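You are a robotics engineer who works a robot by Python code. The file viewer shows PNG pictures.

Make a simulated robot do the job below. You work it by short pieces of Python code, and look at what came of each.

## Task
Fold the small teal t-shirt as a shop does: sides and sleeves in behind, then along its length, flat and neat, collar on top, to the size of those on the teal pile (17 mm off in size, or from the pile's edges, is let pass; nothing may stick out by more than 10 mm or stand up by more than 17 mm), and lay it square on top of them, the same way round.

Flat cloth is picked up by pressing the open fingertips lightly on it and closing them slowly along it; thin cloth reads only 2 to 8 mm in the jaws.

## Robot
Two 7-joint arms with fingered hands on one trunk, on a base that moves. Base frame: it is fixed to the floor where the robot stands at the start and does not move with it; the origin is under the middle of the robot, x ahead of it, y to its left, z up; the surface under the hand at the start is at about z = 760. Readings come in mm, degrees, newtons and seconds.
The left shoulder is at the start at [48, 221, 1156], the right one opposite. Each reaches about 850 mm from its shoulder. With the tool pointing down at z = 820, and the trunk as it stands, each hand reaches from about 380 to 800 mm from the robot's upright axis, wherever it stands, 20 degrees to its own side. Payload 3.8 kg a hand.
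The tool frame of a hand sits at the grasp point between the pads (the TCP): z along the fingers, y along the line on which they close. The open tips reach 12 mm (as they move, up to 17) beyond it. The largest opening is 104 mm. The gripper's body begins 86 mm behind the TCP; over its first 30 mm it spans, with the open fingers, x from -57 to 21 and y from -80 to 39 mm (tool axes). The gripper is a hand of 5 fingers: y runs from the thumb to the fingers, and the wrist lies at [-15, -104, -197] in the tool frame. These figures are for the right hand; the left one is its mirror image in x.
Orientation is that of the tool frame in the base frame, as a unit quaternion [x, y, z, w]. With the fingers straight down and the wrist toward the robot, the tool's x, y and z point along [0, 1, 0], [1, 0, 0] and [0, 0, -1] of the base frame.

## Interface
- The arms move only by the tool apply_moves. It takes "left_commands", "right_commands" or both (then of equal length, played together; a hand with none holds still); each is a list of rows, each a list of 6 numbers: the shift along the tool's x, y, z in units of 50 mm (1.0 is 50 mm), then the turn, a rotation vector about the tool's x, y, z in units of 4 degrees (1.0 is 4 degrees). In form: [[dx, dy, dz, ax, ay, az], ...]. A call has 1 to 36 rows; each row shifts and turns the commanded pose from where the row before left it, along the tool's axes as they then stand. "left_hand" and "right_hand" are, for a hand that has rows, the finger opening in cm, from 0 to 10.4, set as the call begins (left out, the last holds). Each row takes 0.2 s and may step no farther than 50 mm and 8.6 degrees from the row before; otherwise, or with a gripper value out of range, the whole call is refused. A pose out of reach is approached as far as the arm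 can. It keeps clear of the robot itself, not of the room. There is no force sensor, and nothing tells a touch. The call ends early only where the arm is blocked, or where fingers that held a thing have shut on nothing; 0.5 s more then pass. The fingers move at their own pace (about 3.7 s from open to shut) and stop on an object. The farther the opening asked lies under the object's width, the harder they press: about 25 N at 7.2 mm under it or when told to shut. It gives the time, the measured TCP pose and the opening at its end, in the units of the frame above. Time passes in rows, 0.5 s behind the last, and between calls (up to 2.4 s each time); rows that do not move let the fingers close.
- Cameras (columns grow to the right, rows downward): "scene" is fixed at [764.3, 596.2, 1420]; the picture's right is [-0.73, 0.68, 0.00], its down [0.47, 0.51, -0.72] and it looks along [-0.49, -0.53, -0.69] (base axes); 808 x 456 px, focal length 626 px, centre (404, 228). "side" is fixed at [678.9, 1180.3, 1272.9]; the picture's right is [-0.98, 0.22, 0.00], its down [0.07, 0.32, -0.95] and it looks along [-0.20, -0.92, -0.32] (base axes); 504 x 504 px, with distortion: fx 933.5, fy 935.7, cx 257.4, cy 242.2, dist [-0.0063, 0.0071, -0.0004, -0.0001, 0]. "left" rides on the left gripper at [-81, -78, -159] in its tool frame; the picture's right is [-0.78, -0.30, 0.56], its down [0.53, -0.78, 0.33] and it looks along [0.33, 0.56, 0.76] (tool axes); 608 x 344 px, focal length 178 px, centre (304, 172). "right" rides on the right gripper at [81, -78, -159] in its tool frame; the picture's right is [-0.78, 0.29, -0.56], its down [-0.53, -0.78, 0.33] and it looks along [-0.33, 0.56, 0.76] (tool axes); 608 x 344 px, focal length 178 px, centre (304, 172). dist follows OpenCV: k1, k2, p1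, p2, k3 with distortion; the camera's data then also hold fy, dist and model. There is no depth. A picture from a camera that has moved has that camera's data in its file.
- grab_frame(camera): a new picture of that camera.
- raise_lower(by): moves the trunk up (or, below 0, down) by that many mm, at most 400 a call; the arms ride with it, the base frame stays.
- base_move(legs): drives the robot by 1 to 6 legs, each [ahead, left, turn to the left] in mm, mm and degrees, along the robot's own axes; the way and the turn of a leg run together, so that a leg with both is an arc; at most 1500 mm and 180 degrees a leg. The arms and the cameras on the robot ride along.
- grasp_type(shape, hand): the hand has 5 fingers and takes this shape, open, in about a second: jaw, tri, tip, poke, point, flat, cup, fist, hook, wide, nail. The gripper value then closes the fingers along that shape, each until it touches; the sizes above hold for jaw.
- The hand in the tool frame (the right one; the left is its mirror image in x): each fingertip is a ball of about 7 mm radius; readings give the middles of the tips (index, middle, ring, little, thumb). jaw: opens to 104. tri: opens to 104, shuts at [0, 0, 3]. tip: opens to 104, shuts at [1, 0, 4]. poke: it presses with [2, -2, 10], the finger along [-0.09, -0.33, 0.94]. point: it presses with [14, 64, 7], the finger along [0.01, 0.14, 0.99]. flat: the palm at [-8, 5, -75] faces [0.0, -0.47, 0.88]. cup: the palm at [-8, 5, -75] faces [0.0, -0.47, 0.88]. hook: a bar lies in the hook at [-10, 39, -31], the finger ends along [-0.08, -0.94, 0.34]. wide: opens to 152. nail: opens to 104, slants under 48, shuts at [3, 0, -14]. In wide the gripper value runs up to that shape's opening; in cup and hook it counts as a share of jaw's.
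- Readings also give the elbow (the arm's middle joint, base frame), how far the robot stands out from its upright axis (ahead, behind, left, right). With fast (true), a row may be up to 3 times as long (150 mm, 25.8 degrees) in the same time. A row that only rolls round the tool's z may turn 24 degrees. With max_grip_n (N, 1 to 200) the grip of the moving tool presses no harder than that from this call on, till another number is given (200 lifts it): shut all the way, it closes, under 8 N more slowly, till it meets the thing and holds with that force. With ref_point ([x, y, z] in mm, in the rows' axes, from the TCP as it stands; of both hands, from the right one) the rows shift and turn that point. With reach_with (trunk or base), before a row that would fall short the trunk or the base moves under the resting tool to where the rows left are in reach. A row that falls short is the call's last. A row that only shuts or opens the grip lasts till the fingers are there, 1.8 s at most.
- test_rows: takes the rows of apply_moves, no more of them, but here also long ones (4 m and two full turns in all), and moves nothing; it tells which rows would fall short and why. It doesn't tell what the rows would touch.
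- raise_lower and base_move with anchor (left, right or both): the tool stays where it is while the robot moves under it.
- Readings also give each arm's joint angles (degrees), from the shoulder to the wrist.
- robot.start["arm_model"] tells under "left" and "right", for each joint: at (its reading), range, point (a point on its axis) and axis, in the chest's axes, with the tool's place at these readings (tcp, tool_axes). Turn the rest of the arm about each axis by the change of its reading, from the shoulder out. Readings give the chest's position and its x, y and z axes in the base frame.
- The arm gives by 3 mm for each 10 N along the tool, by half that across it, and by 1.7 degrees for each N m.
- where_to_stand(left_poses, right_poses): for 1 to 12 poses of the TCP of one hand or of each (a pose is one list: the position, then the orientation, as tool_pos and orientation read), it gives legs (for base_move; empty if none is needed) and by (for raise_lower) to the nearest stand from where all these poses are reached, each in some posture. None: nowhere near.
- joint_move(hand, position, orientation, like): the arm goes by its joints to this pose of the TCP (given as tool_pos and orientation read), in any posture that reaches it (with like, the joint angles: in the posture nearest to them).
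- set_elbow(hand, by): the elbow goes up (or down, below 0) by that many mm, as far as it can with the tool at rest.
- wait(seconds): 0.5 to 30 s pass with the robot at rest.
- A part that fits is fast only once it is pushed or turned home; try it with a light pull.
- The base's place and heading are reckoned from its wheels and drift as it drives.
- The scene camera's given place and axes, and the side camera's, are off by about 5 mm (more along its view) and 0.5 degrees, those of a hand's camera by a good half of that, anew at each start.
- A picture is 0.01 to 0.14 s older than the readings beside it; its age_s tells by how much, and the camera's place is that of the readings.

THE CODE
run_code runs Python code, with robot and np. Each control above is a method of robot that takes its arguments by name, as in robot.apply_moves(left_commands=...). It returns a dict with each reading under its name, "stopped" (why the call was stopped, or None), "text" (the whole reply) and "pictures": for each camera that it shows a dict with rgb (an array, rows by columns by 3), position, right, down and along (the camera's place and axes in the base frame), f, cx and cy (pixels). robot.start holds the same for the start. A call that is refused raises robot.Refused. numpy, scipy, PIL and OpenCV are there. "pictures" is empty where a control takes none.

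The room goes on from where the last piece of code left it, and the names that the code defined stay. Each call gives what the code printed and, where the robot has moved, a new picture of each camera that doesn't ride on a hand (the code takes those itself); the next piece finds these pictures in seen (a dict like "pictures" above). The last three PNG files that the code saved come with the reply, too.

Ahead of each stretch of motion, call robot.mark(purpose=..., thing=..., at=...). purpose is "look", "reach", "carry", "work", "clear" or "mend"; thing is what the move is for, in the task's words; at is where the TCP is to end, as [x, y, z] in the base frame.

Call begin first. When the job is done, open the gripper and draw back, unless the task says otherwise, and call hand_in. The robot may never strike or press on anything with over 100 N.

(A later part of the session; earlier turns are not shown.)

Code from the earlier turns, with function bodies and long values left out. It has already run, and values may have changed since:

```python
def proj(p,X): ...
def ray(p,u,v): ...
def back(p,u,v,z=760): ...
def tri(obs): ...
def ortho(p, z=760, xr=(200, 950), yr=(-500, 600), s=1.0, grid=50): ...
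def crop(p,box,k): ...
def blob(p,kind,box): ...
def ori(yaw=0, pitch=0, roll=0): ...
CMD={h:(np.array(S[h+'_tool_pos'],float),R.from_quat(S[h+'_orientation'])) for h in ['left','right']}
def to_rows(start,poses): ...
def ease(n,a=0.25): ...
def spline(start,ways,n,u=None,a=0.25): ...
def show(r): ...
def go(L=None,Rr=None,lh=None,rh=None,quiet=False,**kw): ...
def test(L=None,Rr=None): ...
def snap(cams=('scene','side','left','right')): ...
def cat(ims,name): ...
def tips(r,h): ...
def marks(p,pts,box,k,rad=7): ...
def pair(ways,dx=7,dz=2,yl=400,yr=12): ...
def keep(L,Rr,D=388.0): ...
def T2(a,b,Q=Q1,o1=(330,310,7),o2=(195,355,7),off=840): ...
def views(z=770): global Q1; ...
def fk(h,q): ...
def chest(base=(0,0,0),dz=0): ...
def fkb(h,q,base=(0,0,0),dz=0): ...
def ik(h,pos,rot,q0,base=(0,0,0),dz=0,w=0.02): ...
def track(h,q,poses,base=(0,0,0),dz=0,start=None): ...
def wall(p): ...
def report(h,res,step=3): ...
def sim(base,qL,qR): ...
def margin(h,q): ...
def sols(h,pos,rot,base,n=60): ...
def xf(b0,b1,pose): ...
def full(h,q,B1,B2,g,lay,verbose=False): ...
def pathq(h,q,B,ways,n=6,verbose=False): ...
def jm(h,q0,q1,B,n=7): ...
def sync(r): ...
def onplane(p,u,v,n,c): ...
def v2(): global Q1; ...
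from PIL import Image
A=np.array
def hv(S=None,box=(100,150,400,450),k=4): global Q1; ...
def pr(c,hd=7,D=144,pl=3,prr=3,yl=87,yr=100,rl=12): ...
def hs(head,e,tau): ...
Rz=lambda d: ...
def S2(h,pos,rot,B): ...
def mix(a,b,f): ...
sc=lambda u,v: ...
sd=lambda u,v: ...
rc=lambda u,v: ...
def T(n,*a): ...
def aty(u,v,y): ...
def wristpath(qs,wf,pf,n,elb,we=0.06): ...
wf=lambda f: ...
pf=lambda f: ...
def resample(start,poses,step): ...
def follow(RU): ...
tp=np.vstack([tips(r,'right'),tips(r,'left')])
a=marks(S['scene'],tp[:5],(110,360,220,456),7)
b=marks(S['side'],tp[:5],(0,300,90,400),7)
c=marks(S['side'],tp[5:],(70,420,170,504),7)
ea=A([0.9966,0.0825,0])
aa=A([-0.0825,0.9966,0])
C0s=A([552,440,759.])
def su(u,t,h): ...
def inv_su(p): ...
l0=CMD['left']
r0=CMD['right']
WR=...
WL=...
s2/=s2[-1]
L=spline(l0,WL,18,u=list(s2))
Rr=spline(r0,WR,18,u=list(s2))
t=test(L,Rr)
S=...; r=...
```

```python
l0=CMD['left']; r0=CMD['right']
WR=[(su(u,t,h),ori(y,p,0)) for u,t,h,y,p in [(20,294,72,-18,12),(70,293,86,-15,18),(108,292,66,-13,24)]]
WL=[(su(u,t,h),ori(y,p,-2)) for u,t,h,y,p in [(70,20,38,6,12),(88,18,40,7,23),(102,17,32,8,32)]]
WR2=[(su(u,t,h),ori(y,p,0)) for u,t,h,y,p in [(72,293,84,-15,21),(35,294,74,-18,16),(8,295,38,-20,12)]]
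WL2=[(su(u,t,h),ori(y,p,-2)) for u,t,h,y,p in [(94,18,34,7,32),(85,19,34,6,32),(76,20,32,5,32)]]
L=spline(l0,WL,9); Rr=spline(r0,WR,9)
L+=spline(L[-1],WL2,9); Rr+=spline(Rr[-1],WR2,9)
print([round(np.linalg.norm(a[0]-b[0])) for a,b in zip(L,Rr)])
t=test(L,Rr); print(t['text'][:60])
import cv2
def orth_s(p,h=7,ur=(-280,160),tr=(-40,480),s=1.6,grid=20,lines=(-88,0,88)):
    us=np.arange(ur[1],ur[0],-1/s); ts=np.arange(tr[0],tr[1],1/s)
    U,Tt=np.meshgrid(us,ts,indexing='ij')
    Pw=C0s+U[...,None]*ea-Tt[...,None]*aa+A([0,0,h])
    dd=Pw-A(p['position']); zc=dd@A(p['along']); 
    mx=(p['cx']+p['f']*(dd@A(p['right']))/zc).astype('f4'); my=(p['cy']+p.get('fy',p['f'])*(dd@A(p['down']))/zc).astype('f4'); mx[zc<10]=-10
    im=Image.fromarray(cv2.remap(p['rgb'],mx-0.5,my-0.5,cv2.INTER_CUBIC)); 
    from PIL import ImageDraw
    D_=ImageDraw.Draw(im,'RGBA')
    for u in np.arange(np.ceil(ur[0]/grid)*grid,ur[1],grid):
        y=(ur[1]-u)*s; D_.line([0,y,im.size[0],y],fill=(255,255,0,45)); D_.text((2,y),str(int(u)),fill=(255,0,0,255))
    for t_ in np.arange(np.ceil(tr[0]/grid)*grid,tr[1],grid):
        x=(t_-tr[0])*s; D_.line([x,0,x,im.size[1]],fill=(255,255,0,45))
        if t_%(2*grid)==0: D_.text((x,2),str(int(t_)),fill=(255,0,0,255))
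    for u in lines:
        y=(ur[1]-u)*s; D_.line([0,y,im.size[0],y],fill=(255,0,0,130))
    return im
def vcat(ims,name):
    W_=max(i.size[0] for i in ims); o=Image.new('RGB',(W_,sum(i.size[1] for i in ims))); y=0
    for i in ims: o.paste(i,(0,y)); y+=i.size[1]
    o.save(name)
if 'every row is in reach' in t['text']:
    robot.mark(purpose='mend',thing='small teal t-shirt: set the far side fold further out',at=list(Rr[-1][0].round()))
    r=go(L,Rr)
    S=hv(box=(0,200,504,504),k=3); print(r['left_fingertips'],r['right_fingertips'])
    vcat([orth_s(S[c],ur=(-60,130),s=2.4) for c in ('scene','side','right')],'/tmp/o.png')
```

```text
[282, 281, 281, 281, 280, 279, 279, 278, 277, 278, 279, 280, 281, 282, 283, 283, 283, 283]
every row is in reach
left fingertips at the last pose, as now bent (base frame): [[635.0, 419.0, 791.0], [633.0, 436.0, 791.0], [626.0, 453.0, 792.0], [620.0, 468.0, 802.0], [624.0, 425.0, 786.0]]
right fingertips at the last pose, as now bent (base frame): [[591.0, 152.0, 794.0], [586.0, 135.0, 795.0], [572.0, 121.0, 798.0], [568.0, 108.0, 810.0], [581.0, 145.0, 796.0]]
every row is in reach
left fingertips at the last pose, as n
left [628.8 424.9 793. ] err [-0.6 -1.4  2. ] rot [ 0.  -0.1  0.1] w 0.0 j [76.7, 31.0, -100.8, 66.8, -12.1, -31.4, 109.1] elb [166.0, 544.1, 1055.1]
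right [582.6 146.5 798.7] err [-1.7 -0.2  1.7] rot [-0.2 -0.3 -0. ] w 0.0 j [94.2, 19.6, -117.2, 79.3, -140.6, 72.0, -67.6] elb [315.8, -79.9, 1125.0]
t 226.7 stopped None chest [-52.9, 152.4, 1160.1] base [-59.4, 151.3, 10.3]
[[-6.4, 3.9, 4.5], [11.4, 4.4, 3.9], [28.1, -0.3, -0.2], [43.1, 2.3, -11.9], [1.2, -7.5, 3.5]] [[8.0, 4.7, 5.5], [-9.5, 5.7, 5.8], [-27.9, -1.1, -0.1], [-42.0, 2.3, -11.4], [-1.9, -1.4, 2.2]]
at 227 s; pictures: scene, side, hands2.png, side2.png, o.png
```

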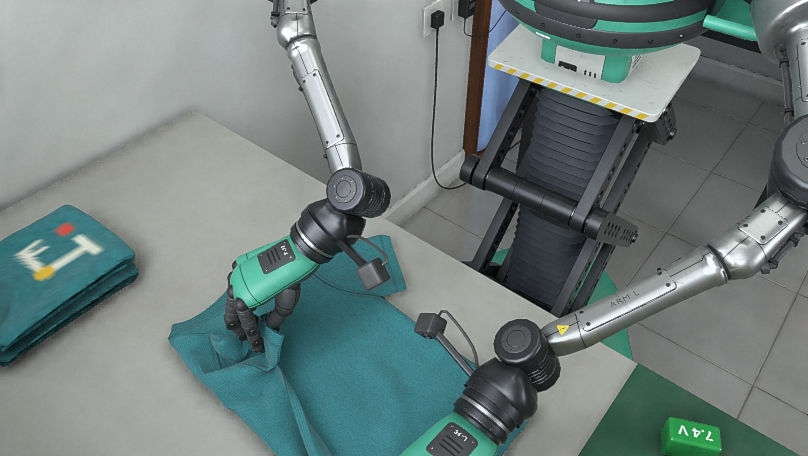

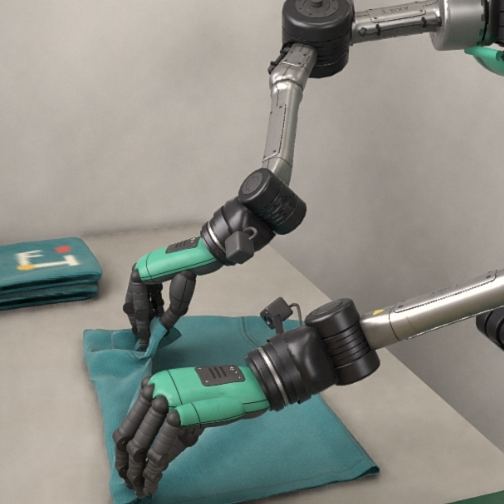

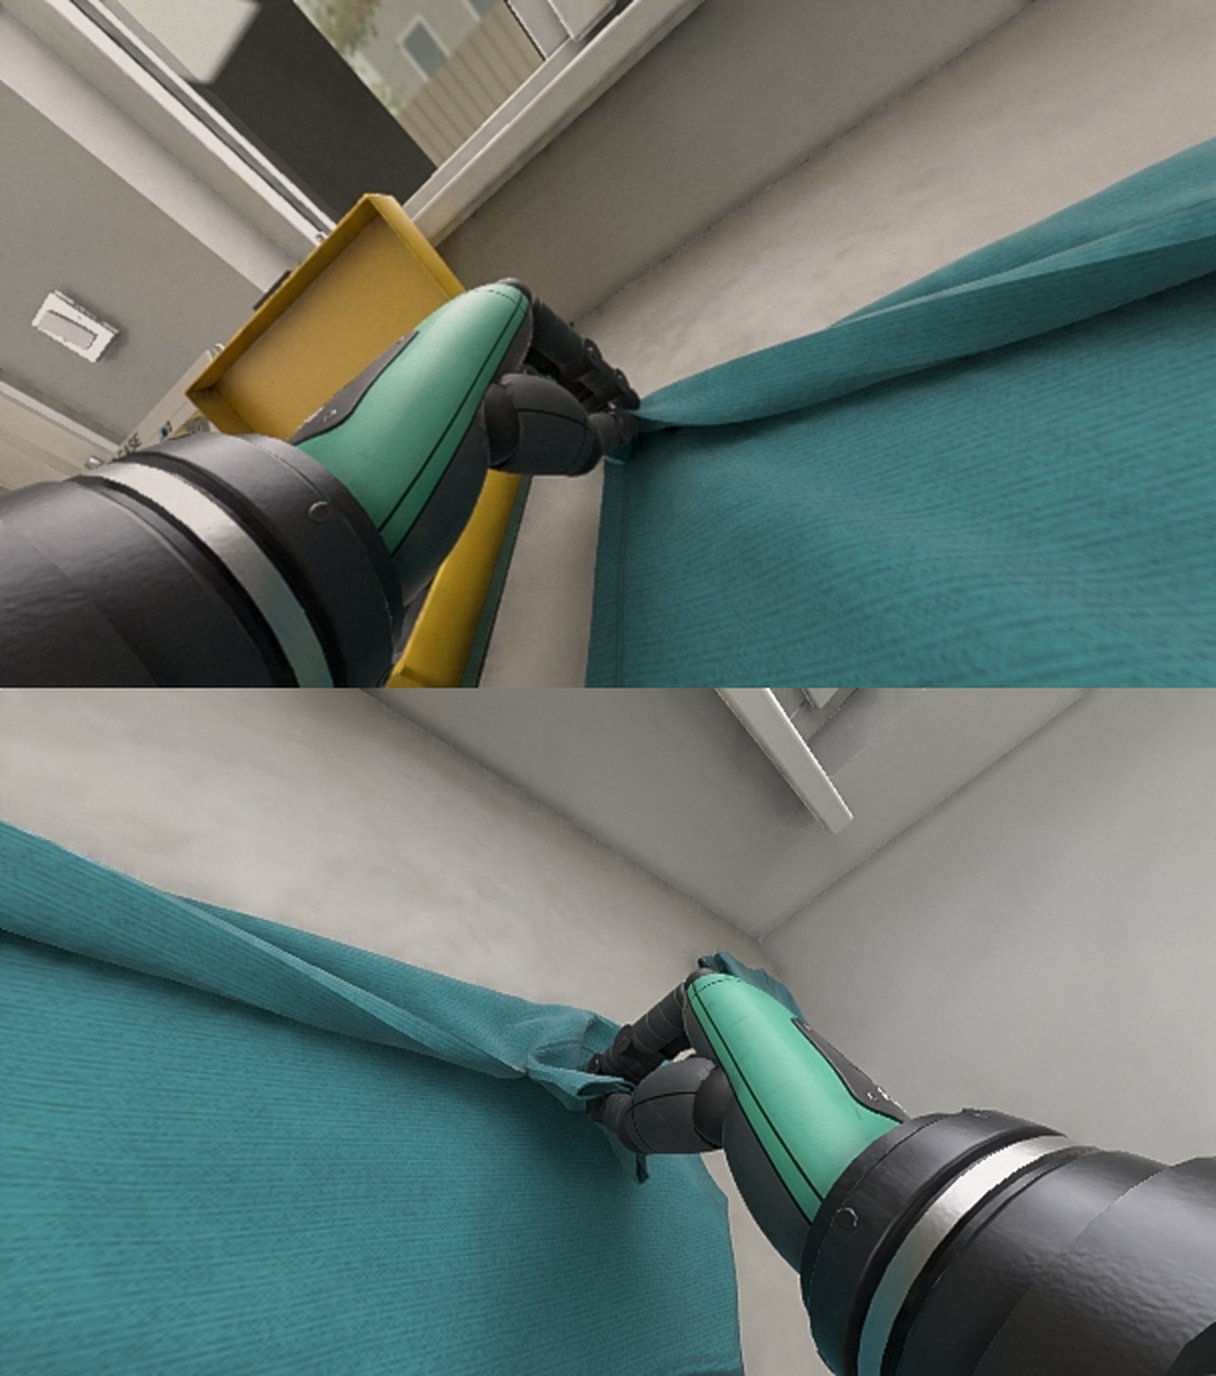

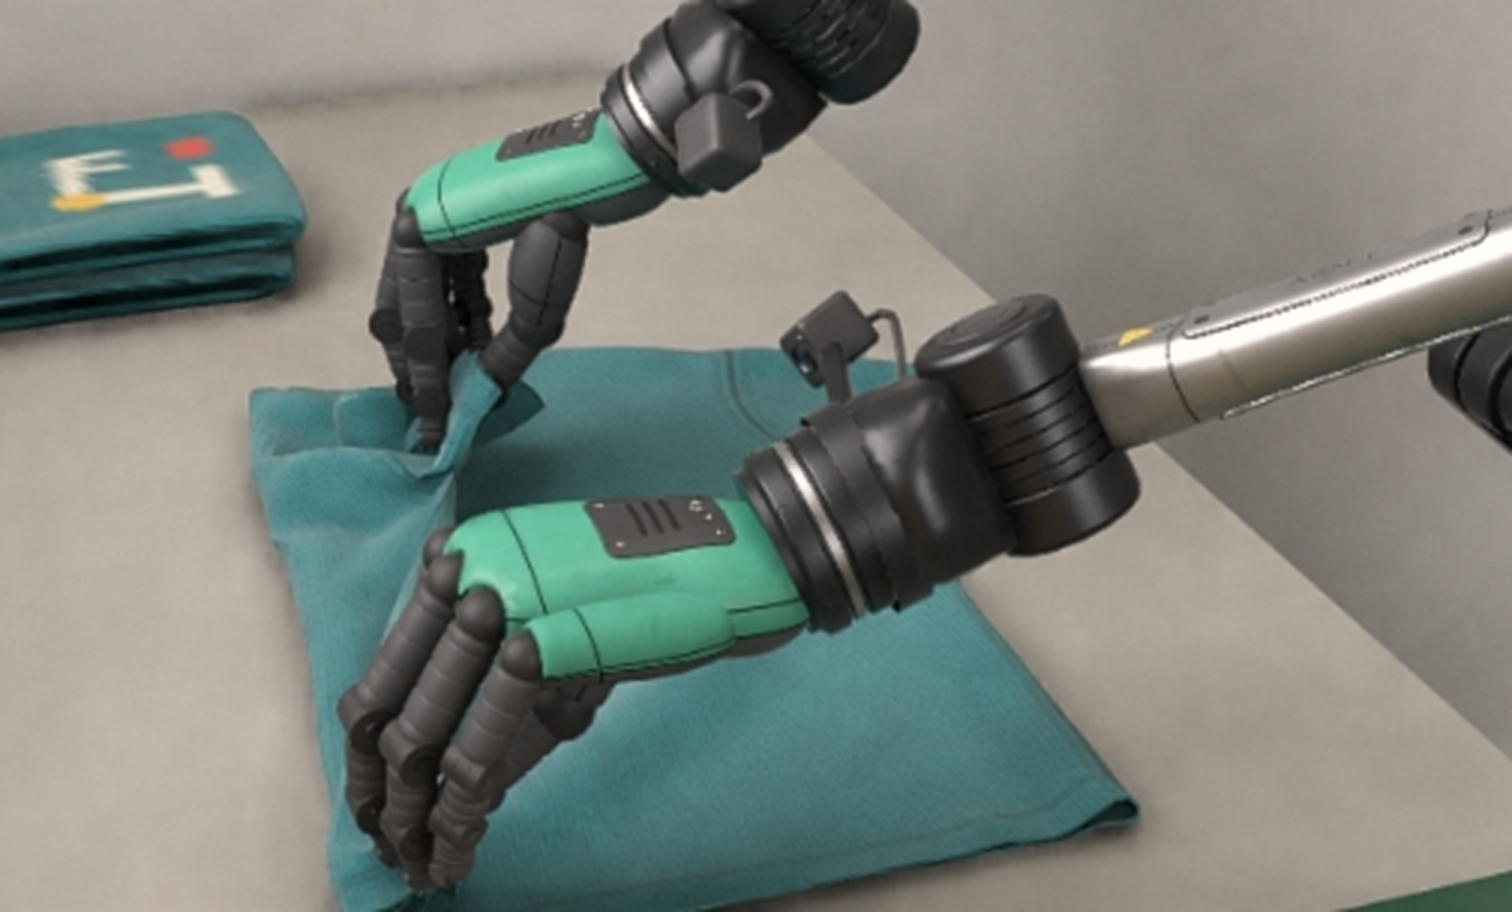

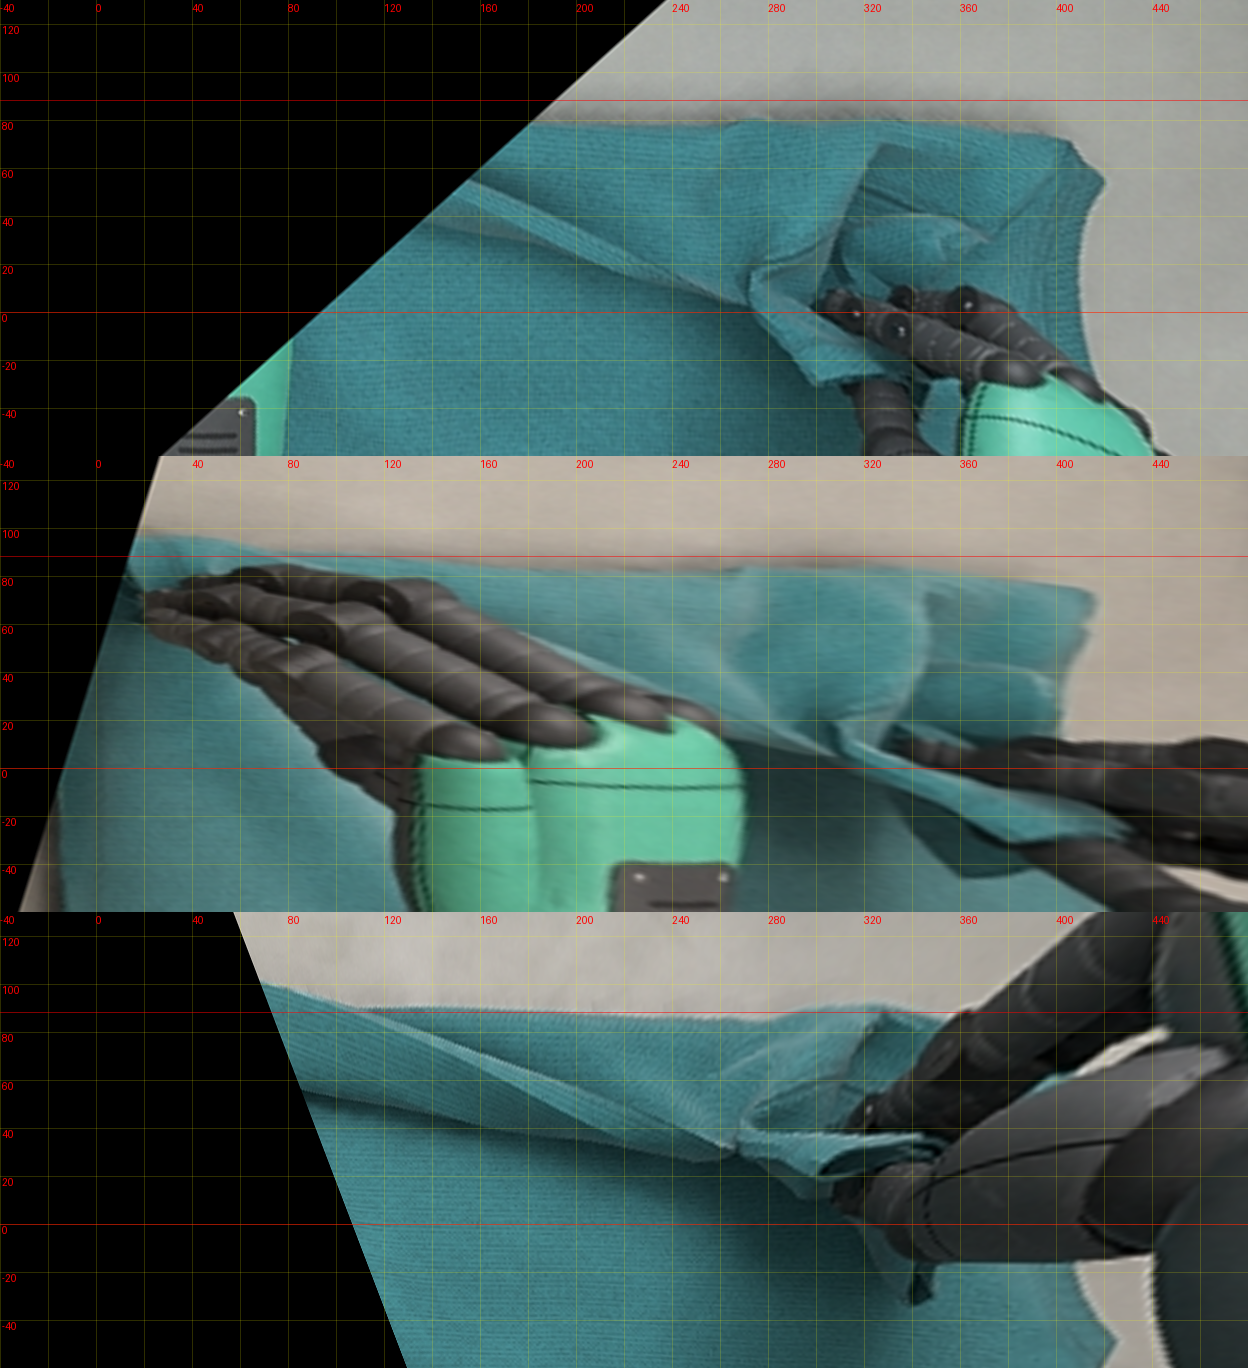

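```python
l0=CMD['left']; r0=CMD['right']
L=spline(l0,[(su(62,21,28),ori(5,18,-2))],3); Rr=spline(r0,[(su(-2,295,38),ori(-20,10,0))],3)
robot.mark(purpose='work',thing='small teal t-shirt: set the far flap down',at=list(su(-26,300,28).round()))
r=go(L,Rr,quiet=True)
l0=CMD['left']; r0=CMD['right']
L=[(su(u,21,h),ori(5,p,-2)) for u,h,p in [(61,28,18),(58,28,17),(55,28,16),(51,28,15),(42,30,13),(28,33,11),(12,40,9),(-4,55,7),(-20,75,5),(-34,92,4),(-42,100,3)]]
Rr=[r0]*5+spline(r0,[(su(-26,300,29),ori(-22,8,0))],6)
t=test(L,Rr); print(t['text'][:60])
if 'every row is in reach' in t['text']:
    r=go(L,Rr,lh=3.2)
    S=hv(box=(0,200,504,504),k=3); print(r['left_fingertips'],r['right_fingertips'])
    vcat([orth_s(S[c],ur=(-60,130),s=2.4) for c in ('scene','side','left')],'/tmp/o.png')
```

```text
every row is in reach
left fingertips at the last pose, as now bent (base frame): [[515.0, 408.0, 856.0], [514.0, 425.0, 856.0], [508.0, 442.0, 859.0], [508.0, 458.0, 871.0], [504.0, 414.0, 857.0]]
right fingertips at the last pose, as now bent (base frame): [[558.0, 144.0, 785.0], [552.0, 127.0, 785.0], [538.0, 114.0, 789.0], [534.0, 100.0, 801.0], [547.0, 138.0, 787.0]]
every row is in reach
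left fingertips at the last pose, as n
left [510.3 414.5 860.5] err [-1.6 -1.1  1.5] rot [ 0.  -0.2  0.1] w 32.8 j [110.1, 41.5, -123.8, 95.5, 55.6, -40.1, 72.3] elb [145.0, 589.7, 1191.0]
right [549.  138.5 789.3] err [-1.8 -0.4  1.3] rot [-0.2 -0.1  0.2] w 0.0 j [94.1, 22.8, -116.7, 85.7, -138.3, 74.5, -65.6] elb [314.0, -96.1, 1126.0]
t 230.8 stopped None chest [-53.1, 152.3, 1160.8] base [-59.4, 151.3, 10.3]
[[-6.0, 22.7, 4.8], [11.3, 23.2, 3.7], [28.1, 22.4, -0.6], [42.9, 25.1, -10.9], [0.1, -24.2, 3.2]] [[8.0, 4.7, 5.5], [-9.5, 5.7, 5.8], [-27.9, -1.1, -0.1], [-42.0, 2.3, -11.4], [-1.9, -1.4, 2.2]]
at 231 s; pictures: scene, side, hands2.png, side2.png, o.png
```

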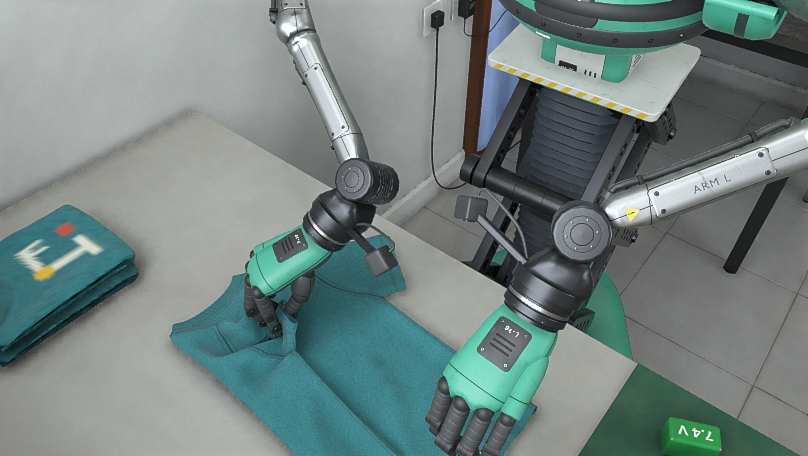

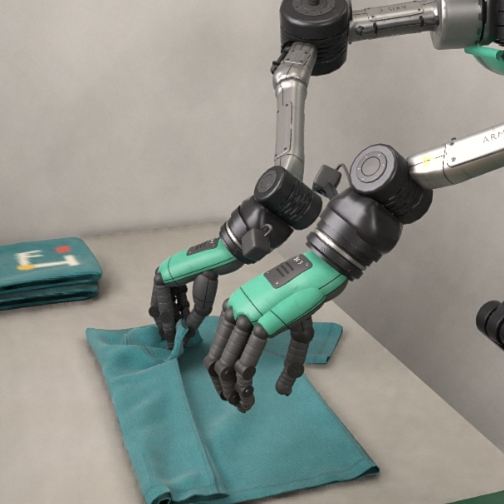

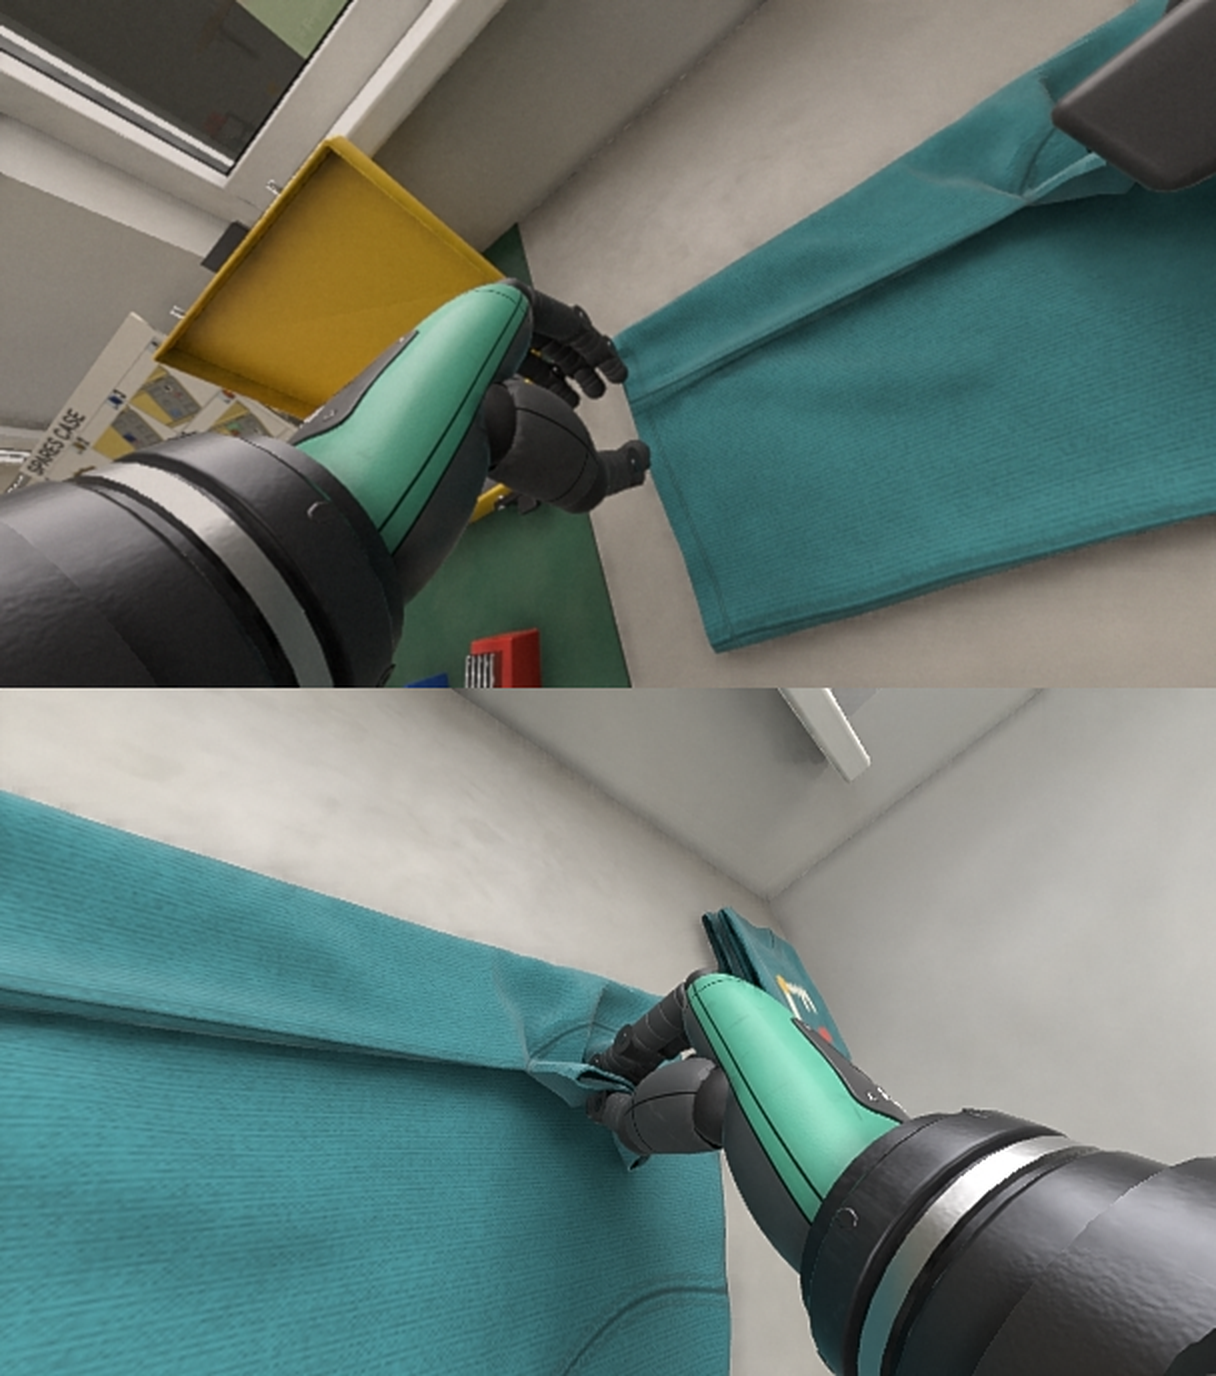

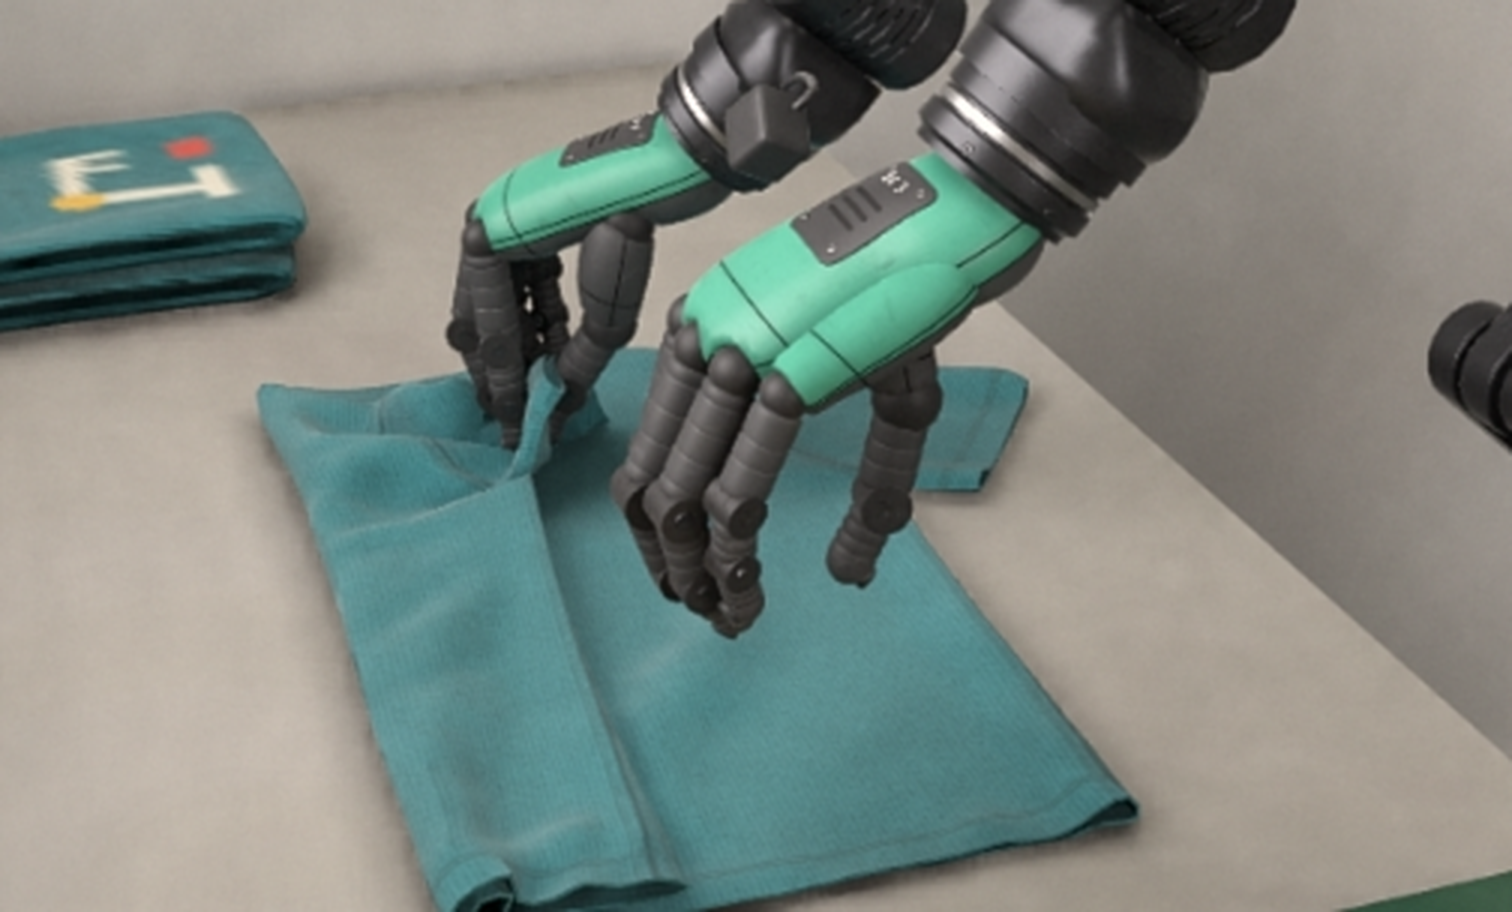

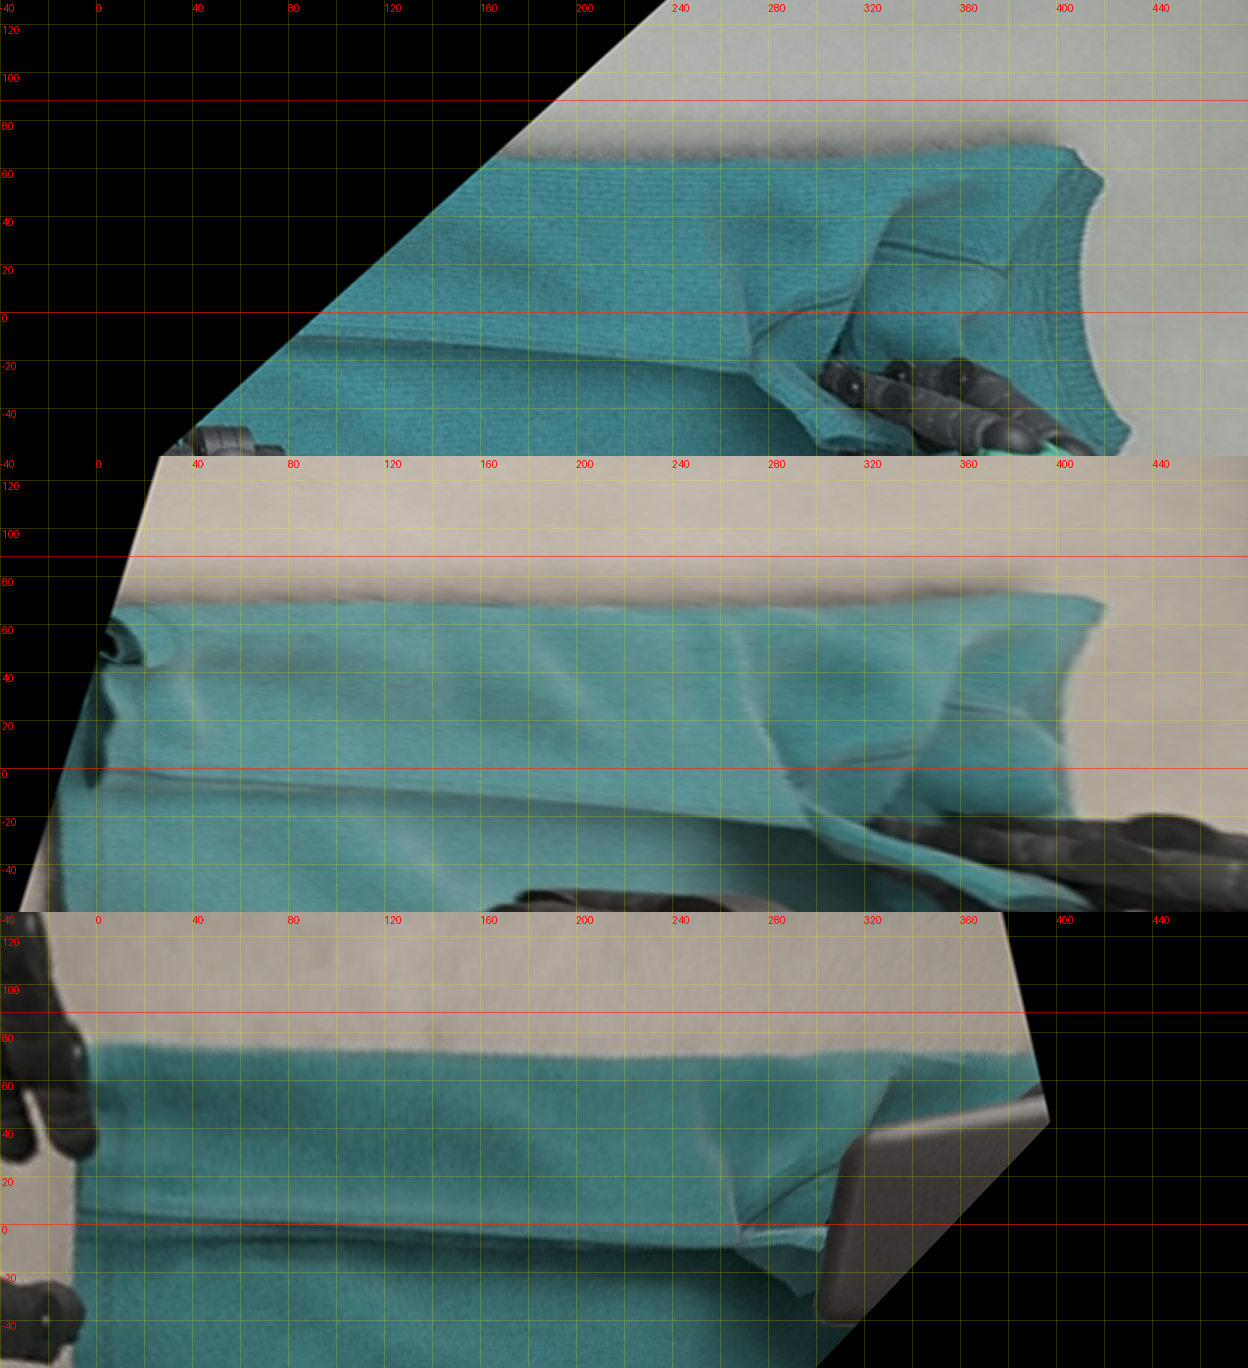

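```python
S=hv()
print(CMD)
```

```text
{'left': (array([511.8753, 415.6064, 859.    ]), Rotation.from_matrix(array([[-0.08710265,  0.99467026,  0.05517433],
                            [ 0.99558784,  0.08885585, -0.03015767],
                            [-0.0348995 ,  0.05230407, -0.9980212 ]]))), 'right': (array([550.8384, 138.875 , 788.    ]), Rotation.from_matrix(array([[ 3.74606593e-01,  9.18160565e-01,  1.29039052e-01],
                            [ 9.27183855e-01, -3.70960948e-01, -5.21351612e-02],
                            [ 2.77555756e-17,  1.39173101e-01, -9.90268069e-01]])))}
at 231 s; pictures: hands2.png, side2.png
```

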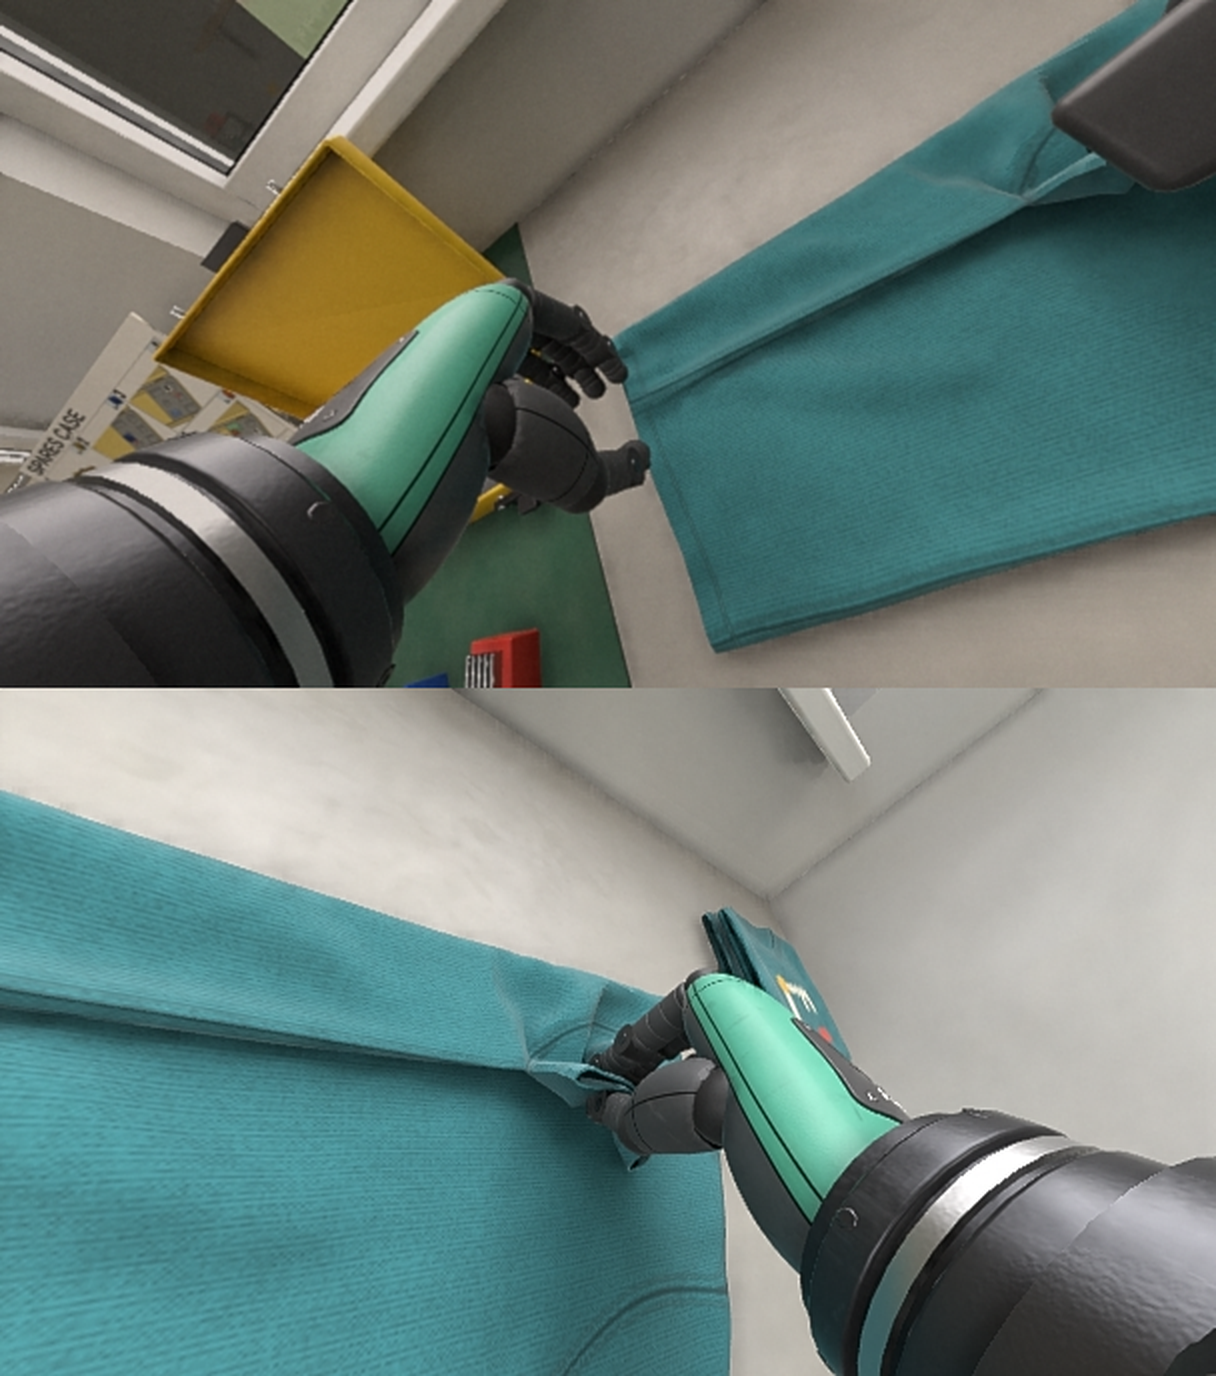

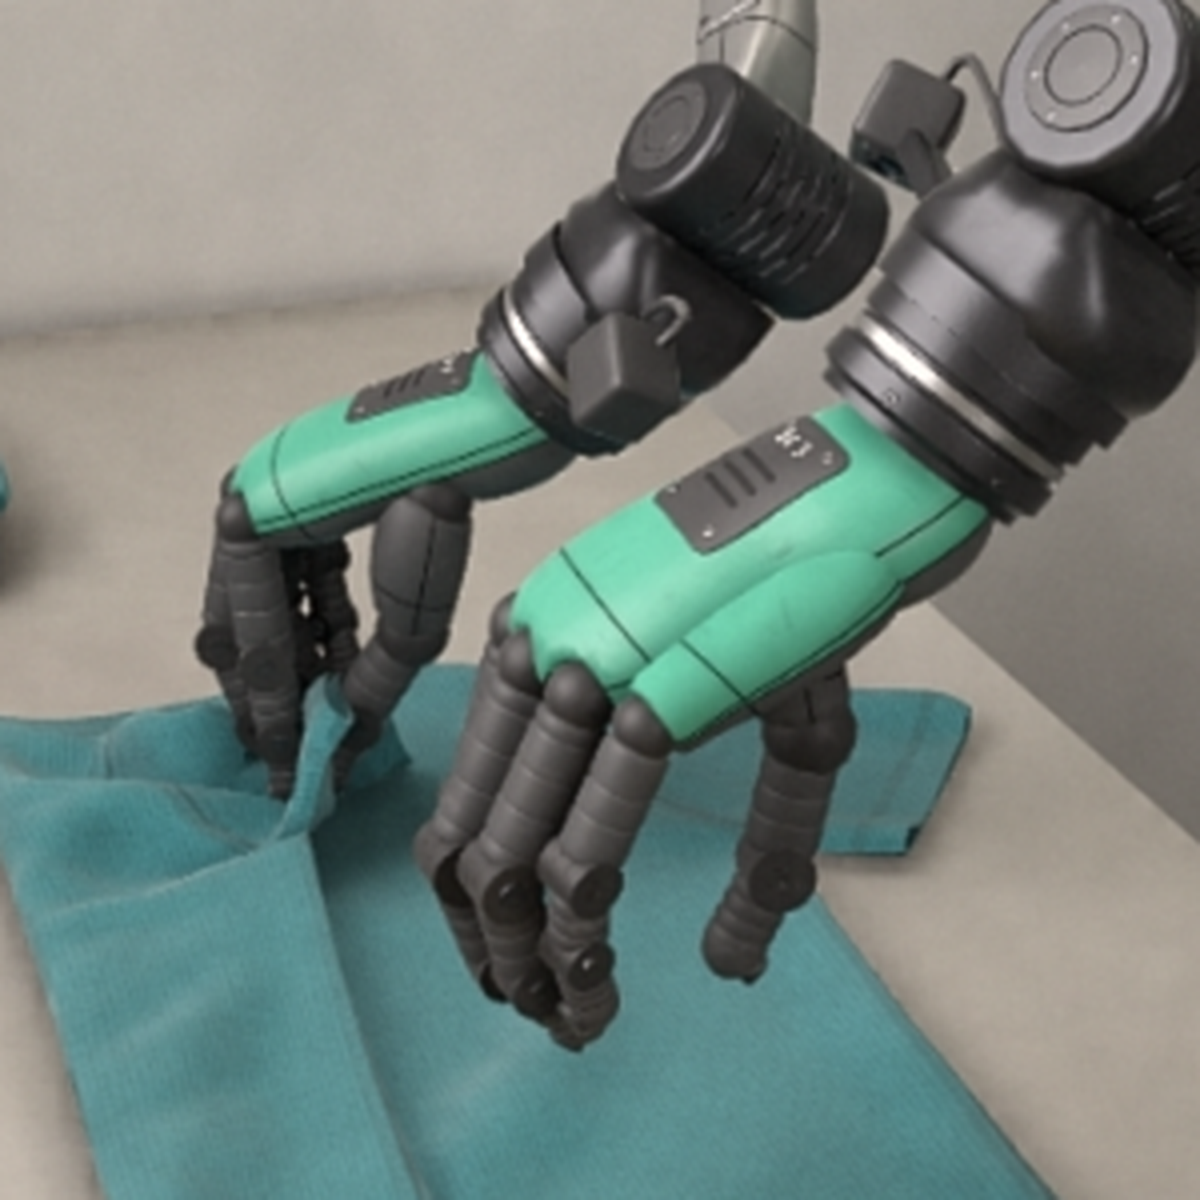

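```python
im=orth_s(S['scene'],7,ur=(-280,200),tr=(-60,480),s=2.2); im.save('/tmp/o1.png')
Image.fromarray(S['scene']['rgb']).resize((1616,912),Image.LANCZOS).save('/tmp/sc.png')
im2=vcat([orth_s(S['left'],7,ur=(-200,160),s=1.8),orth_s(S['right'],7,ur=(-200,160),s=1.8)],'/tmp/o2.png')
import time
```

```text
at 231 s; pictures: o1.png, sc.png, o2.png
```

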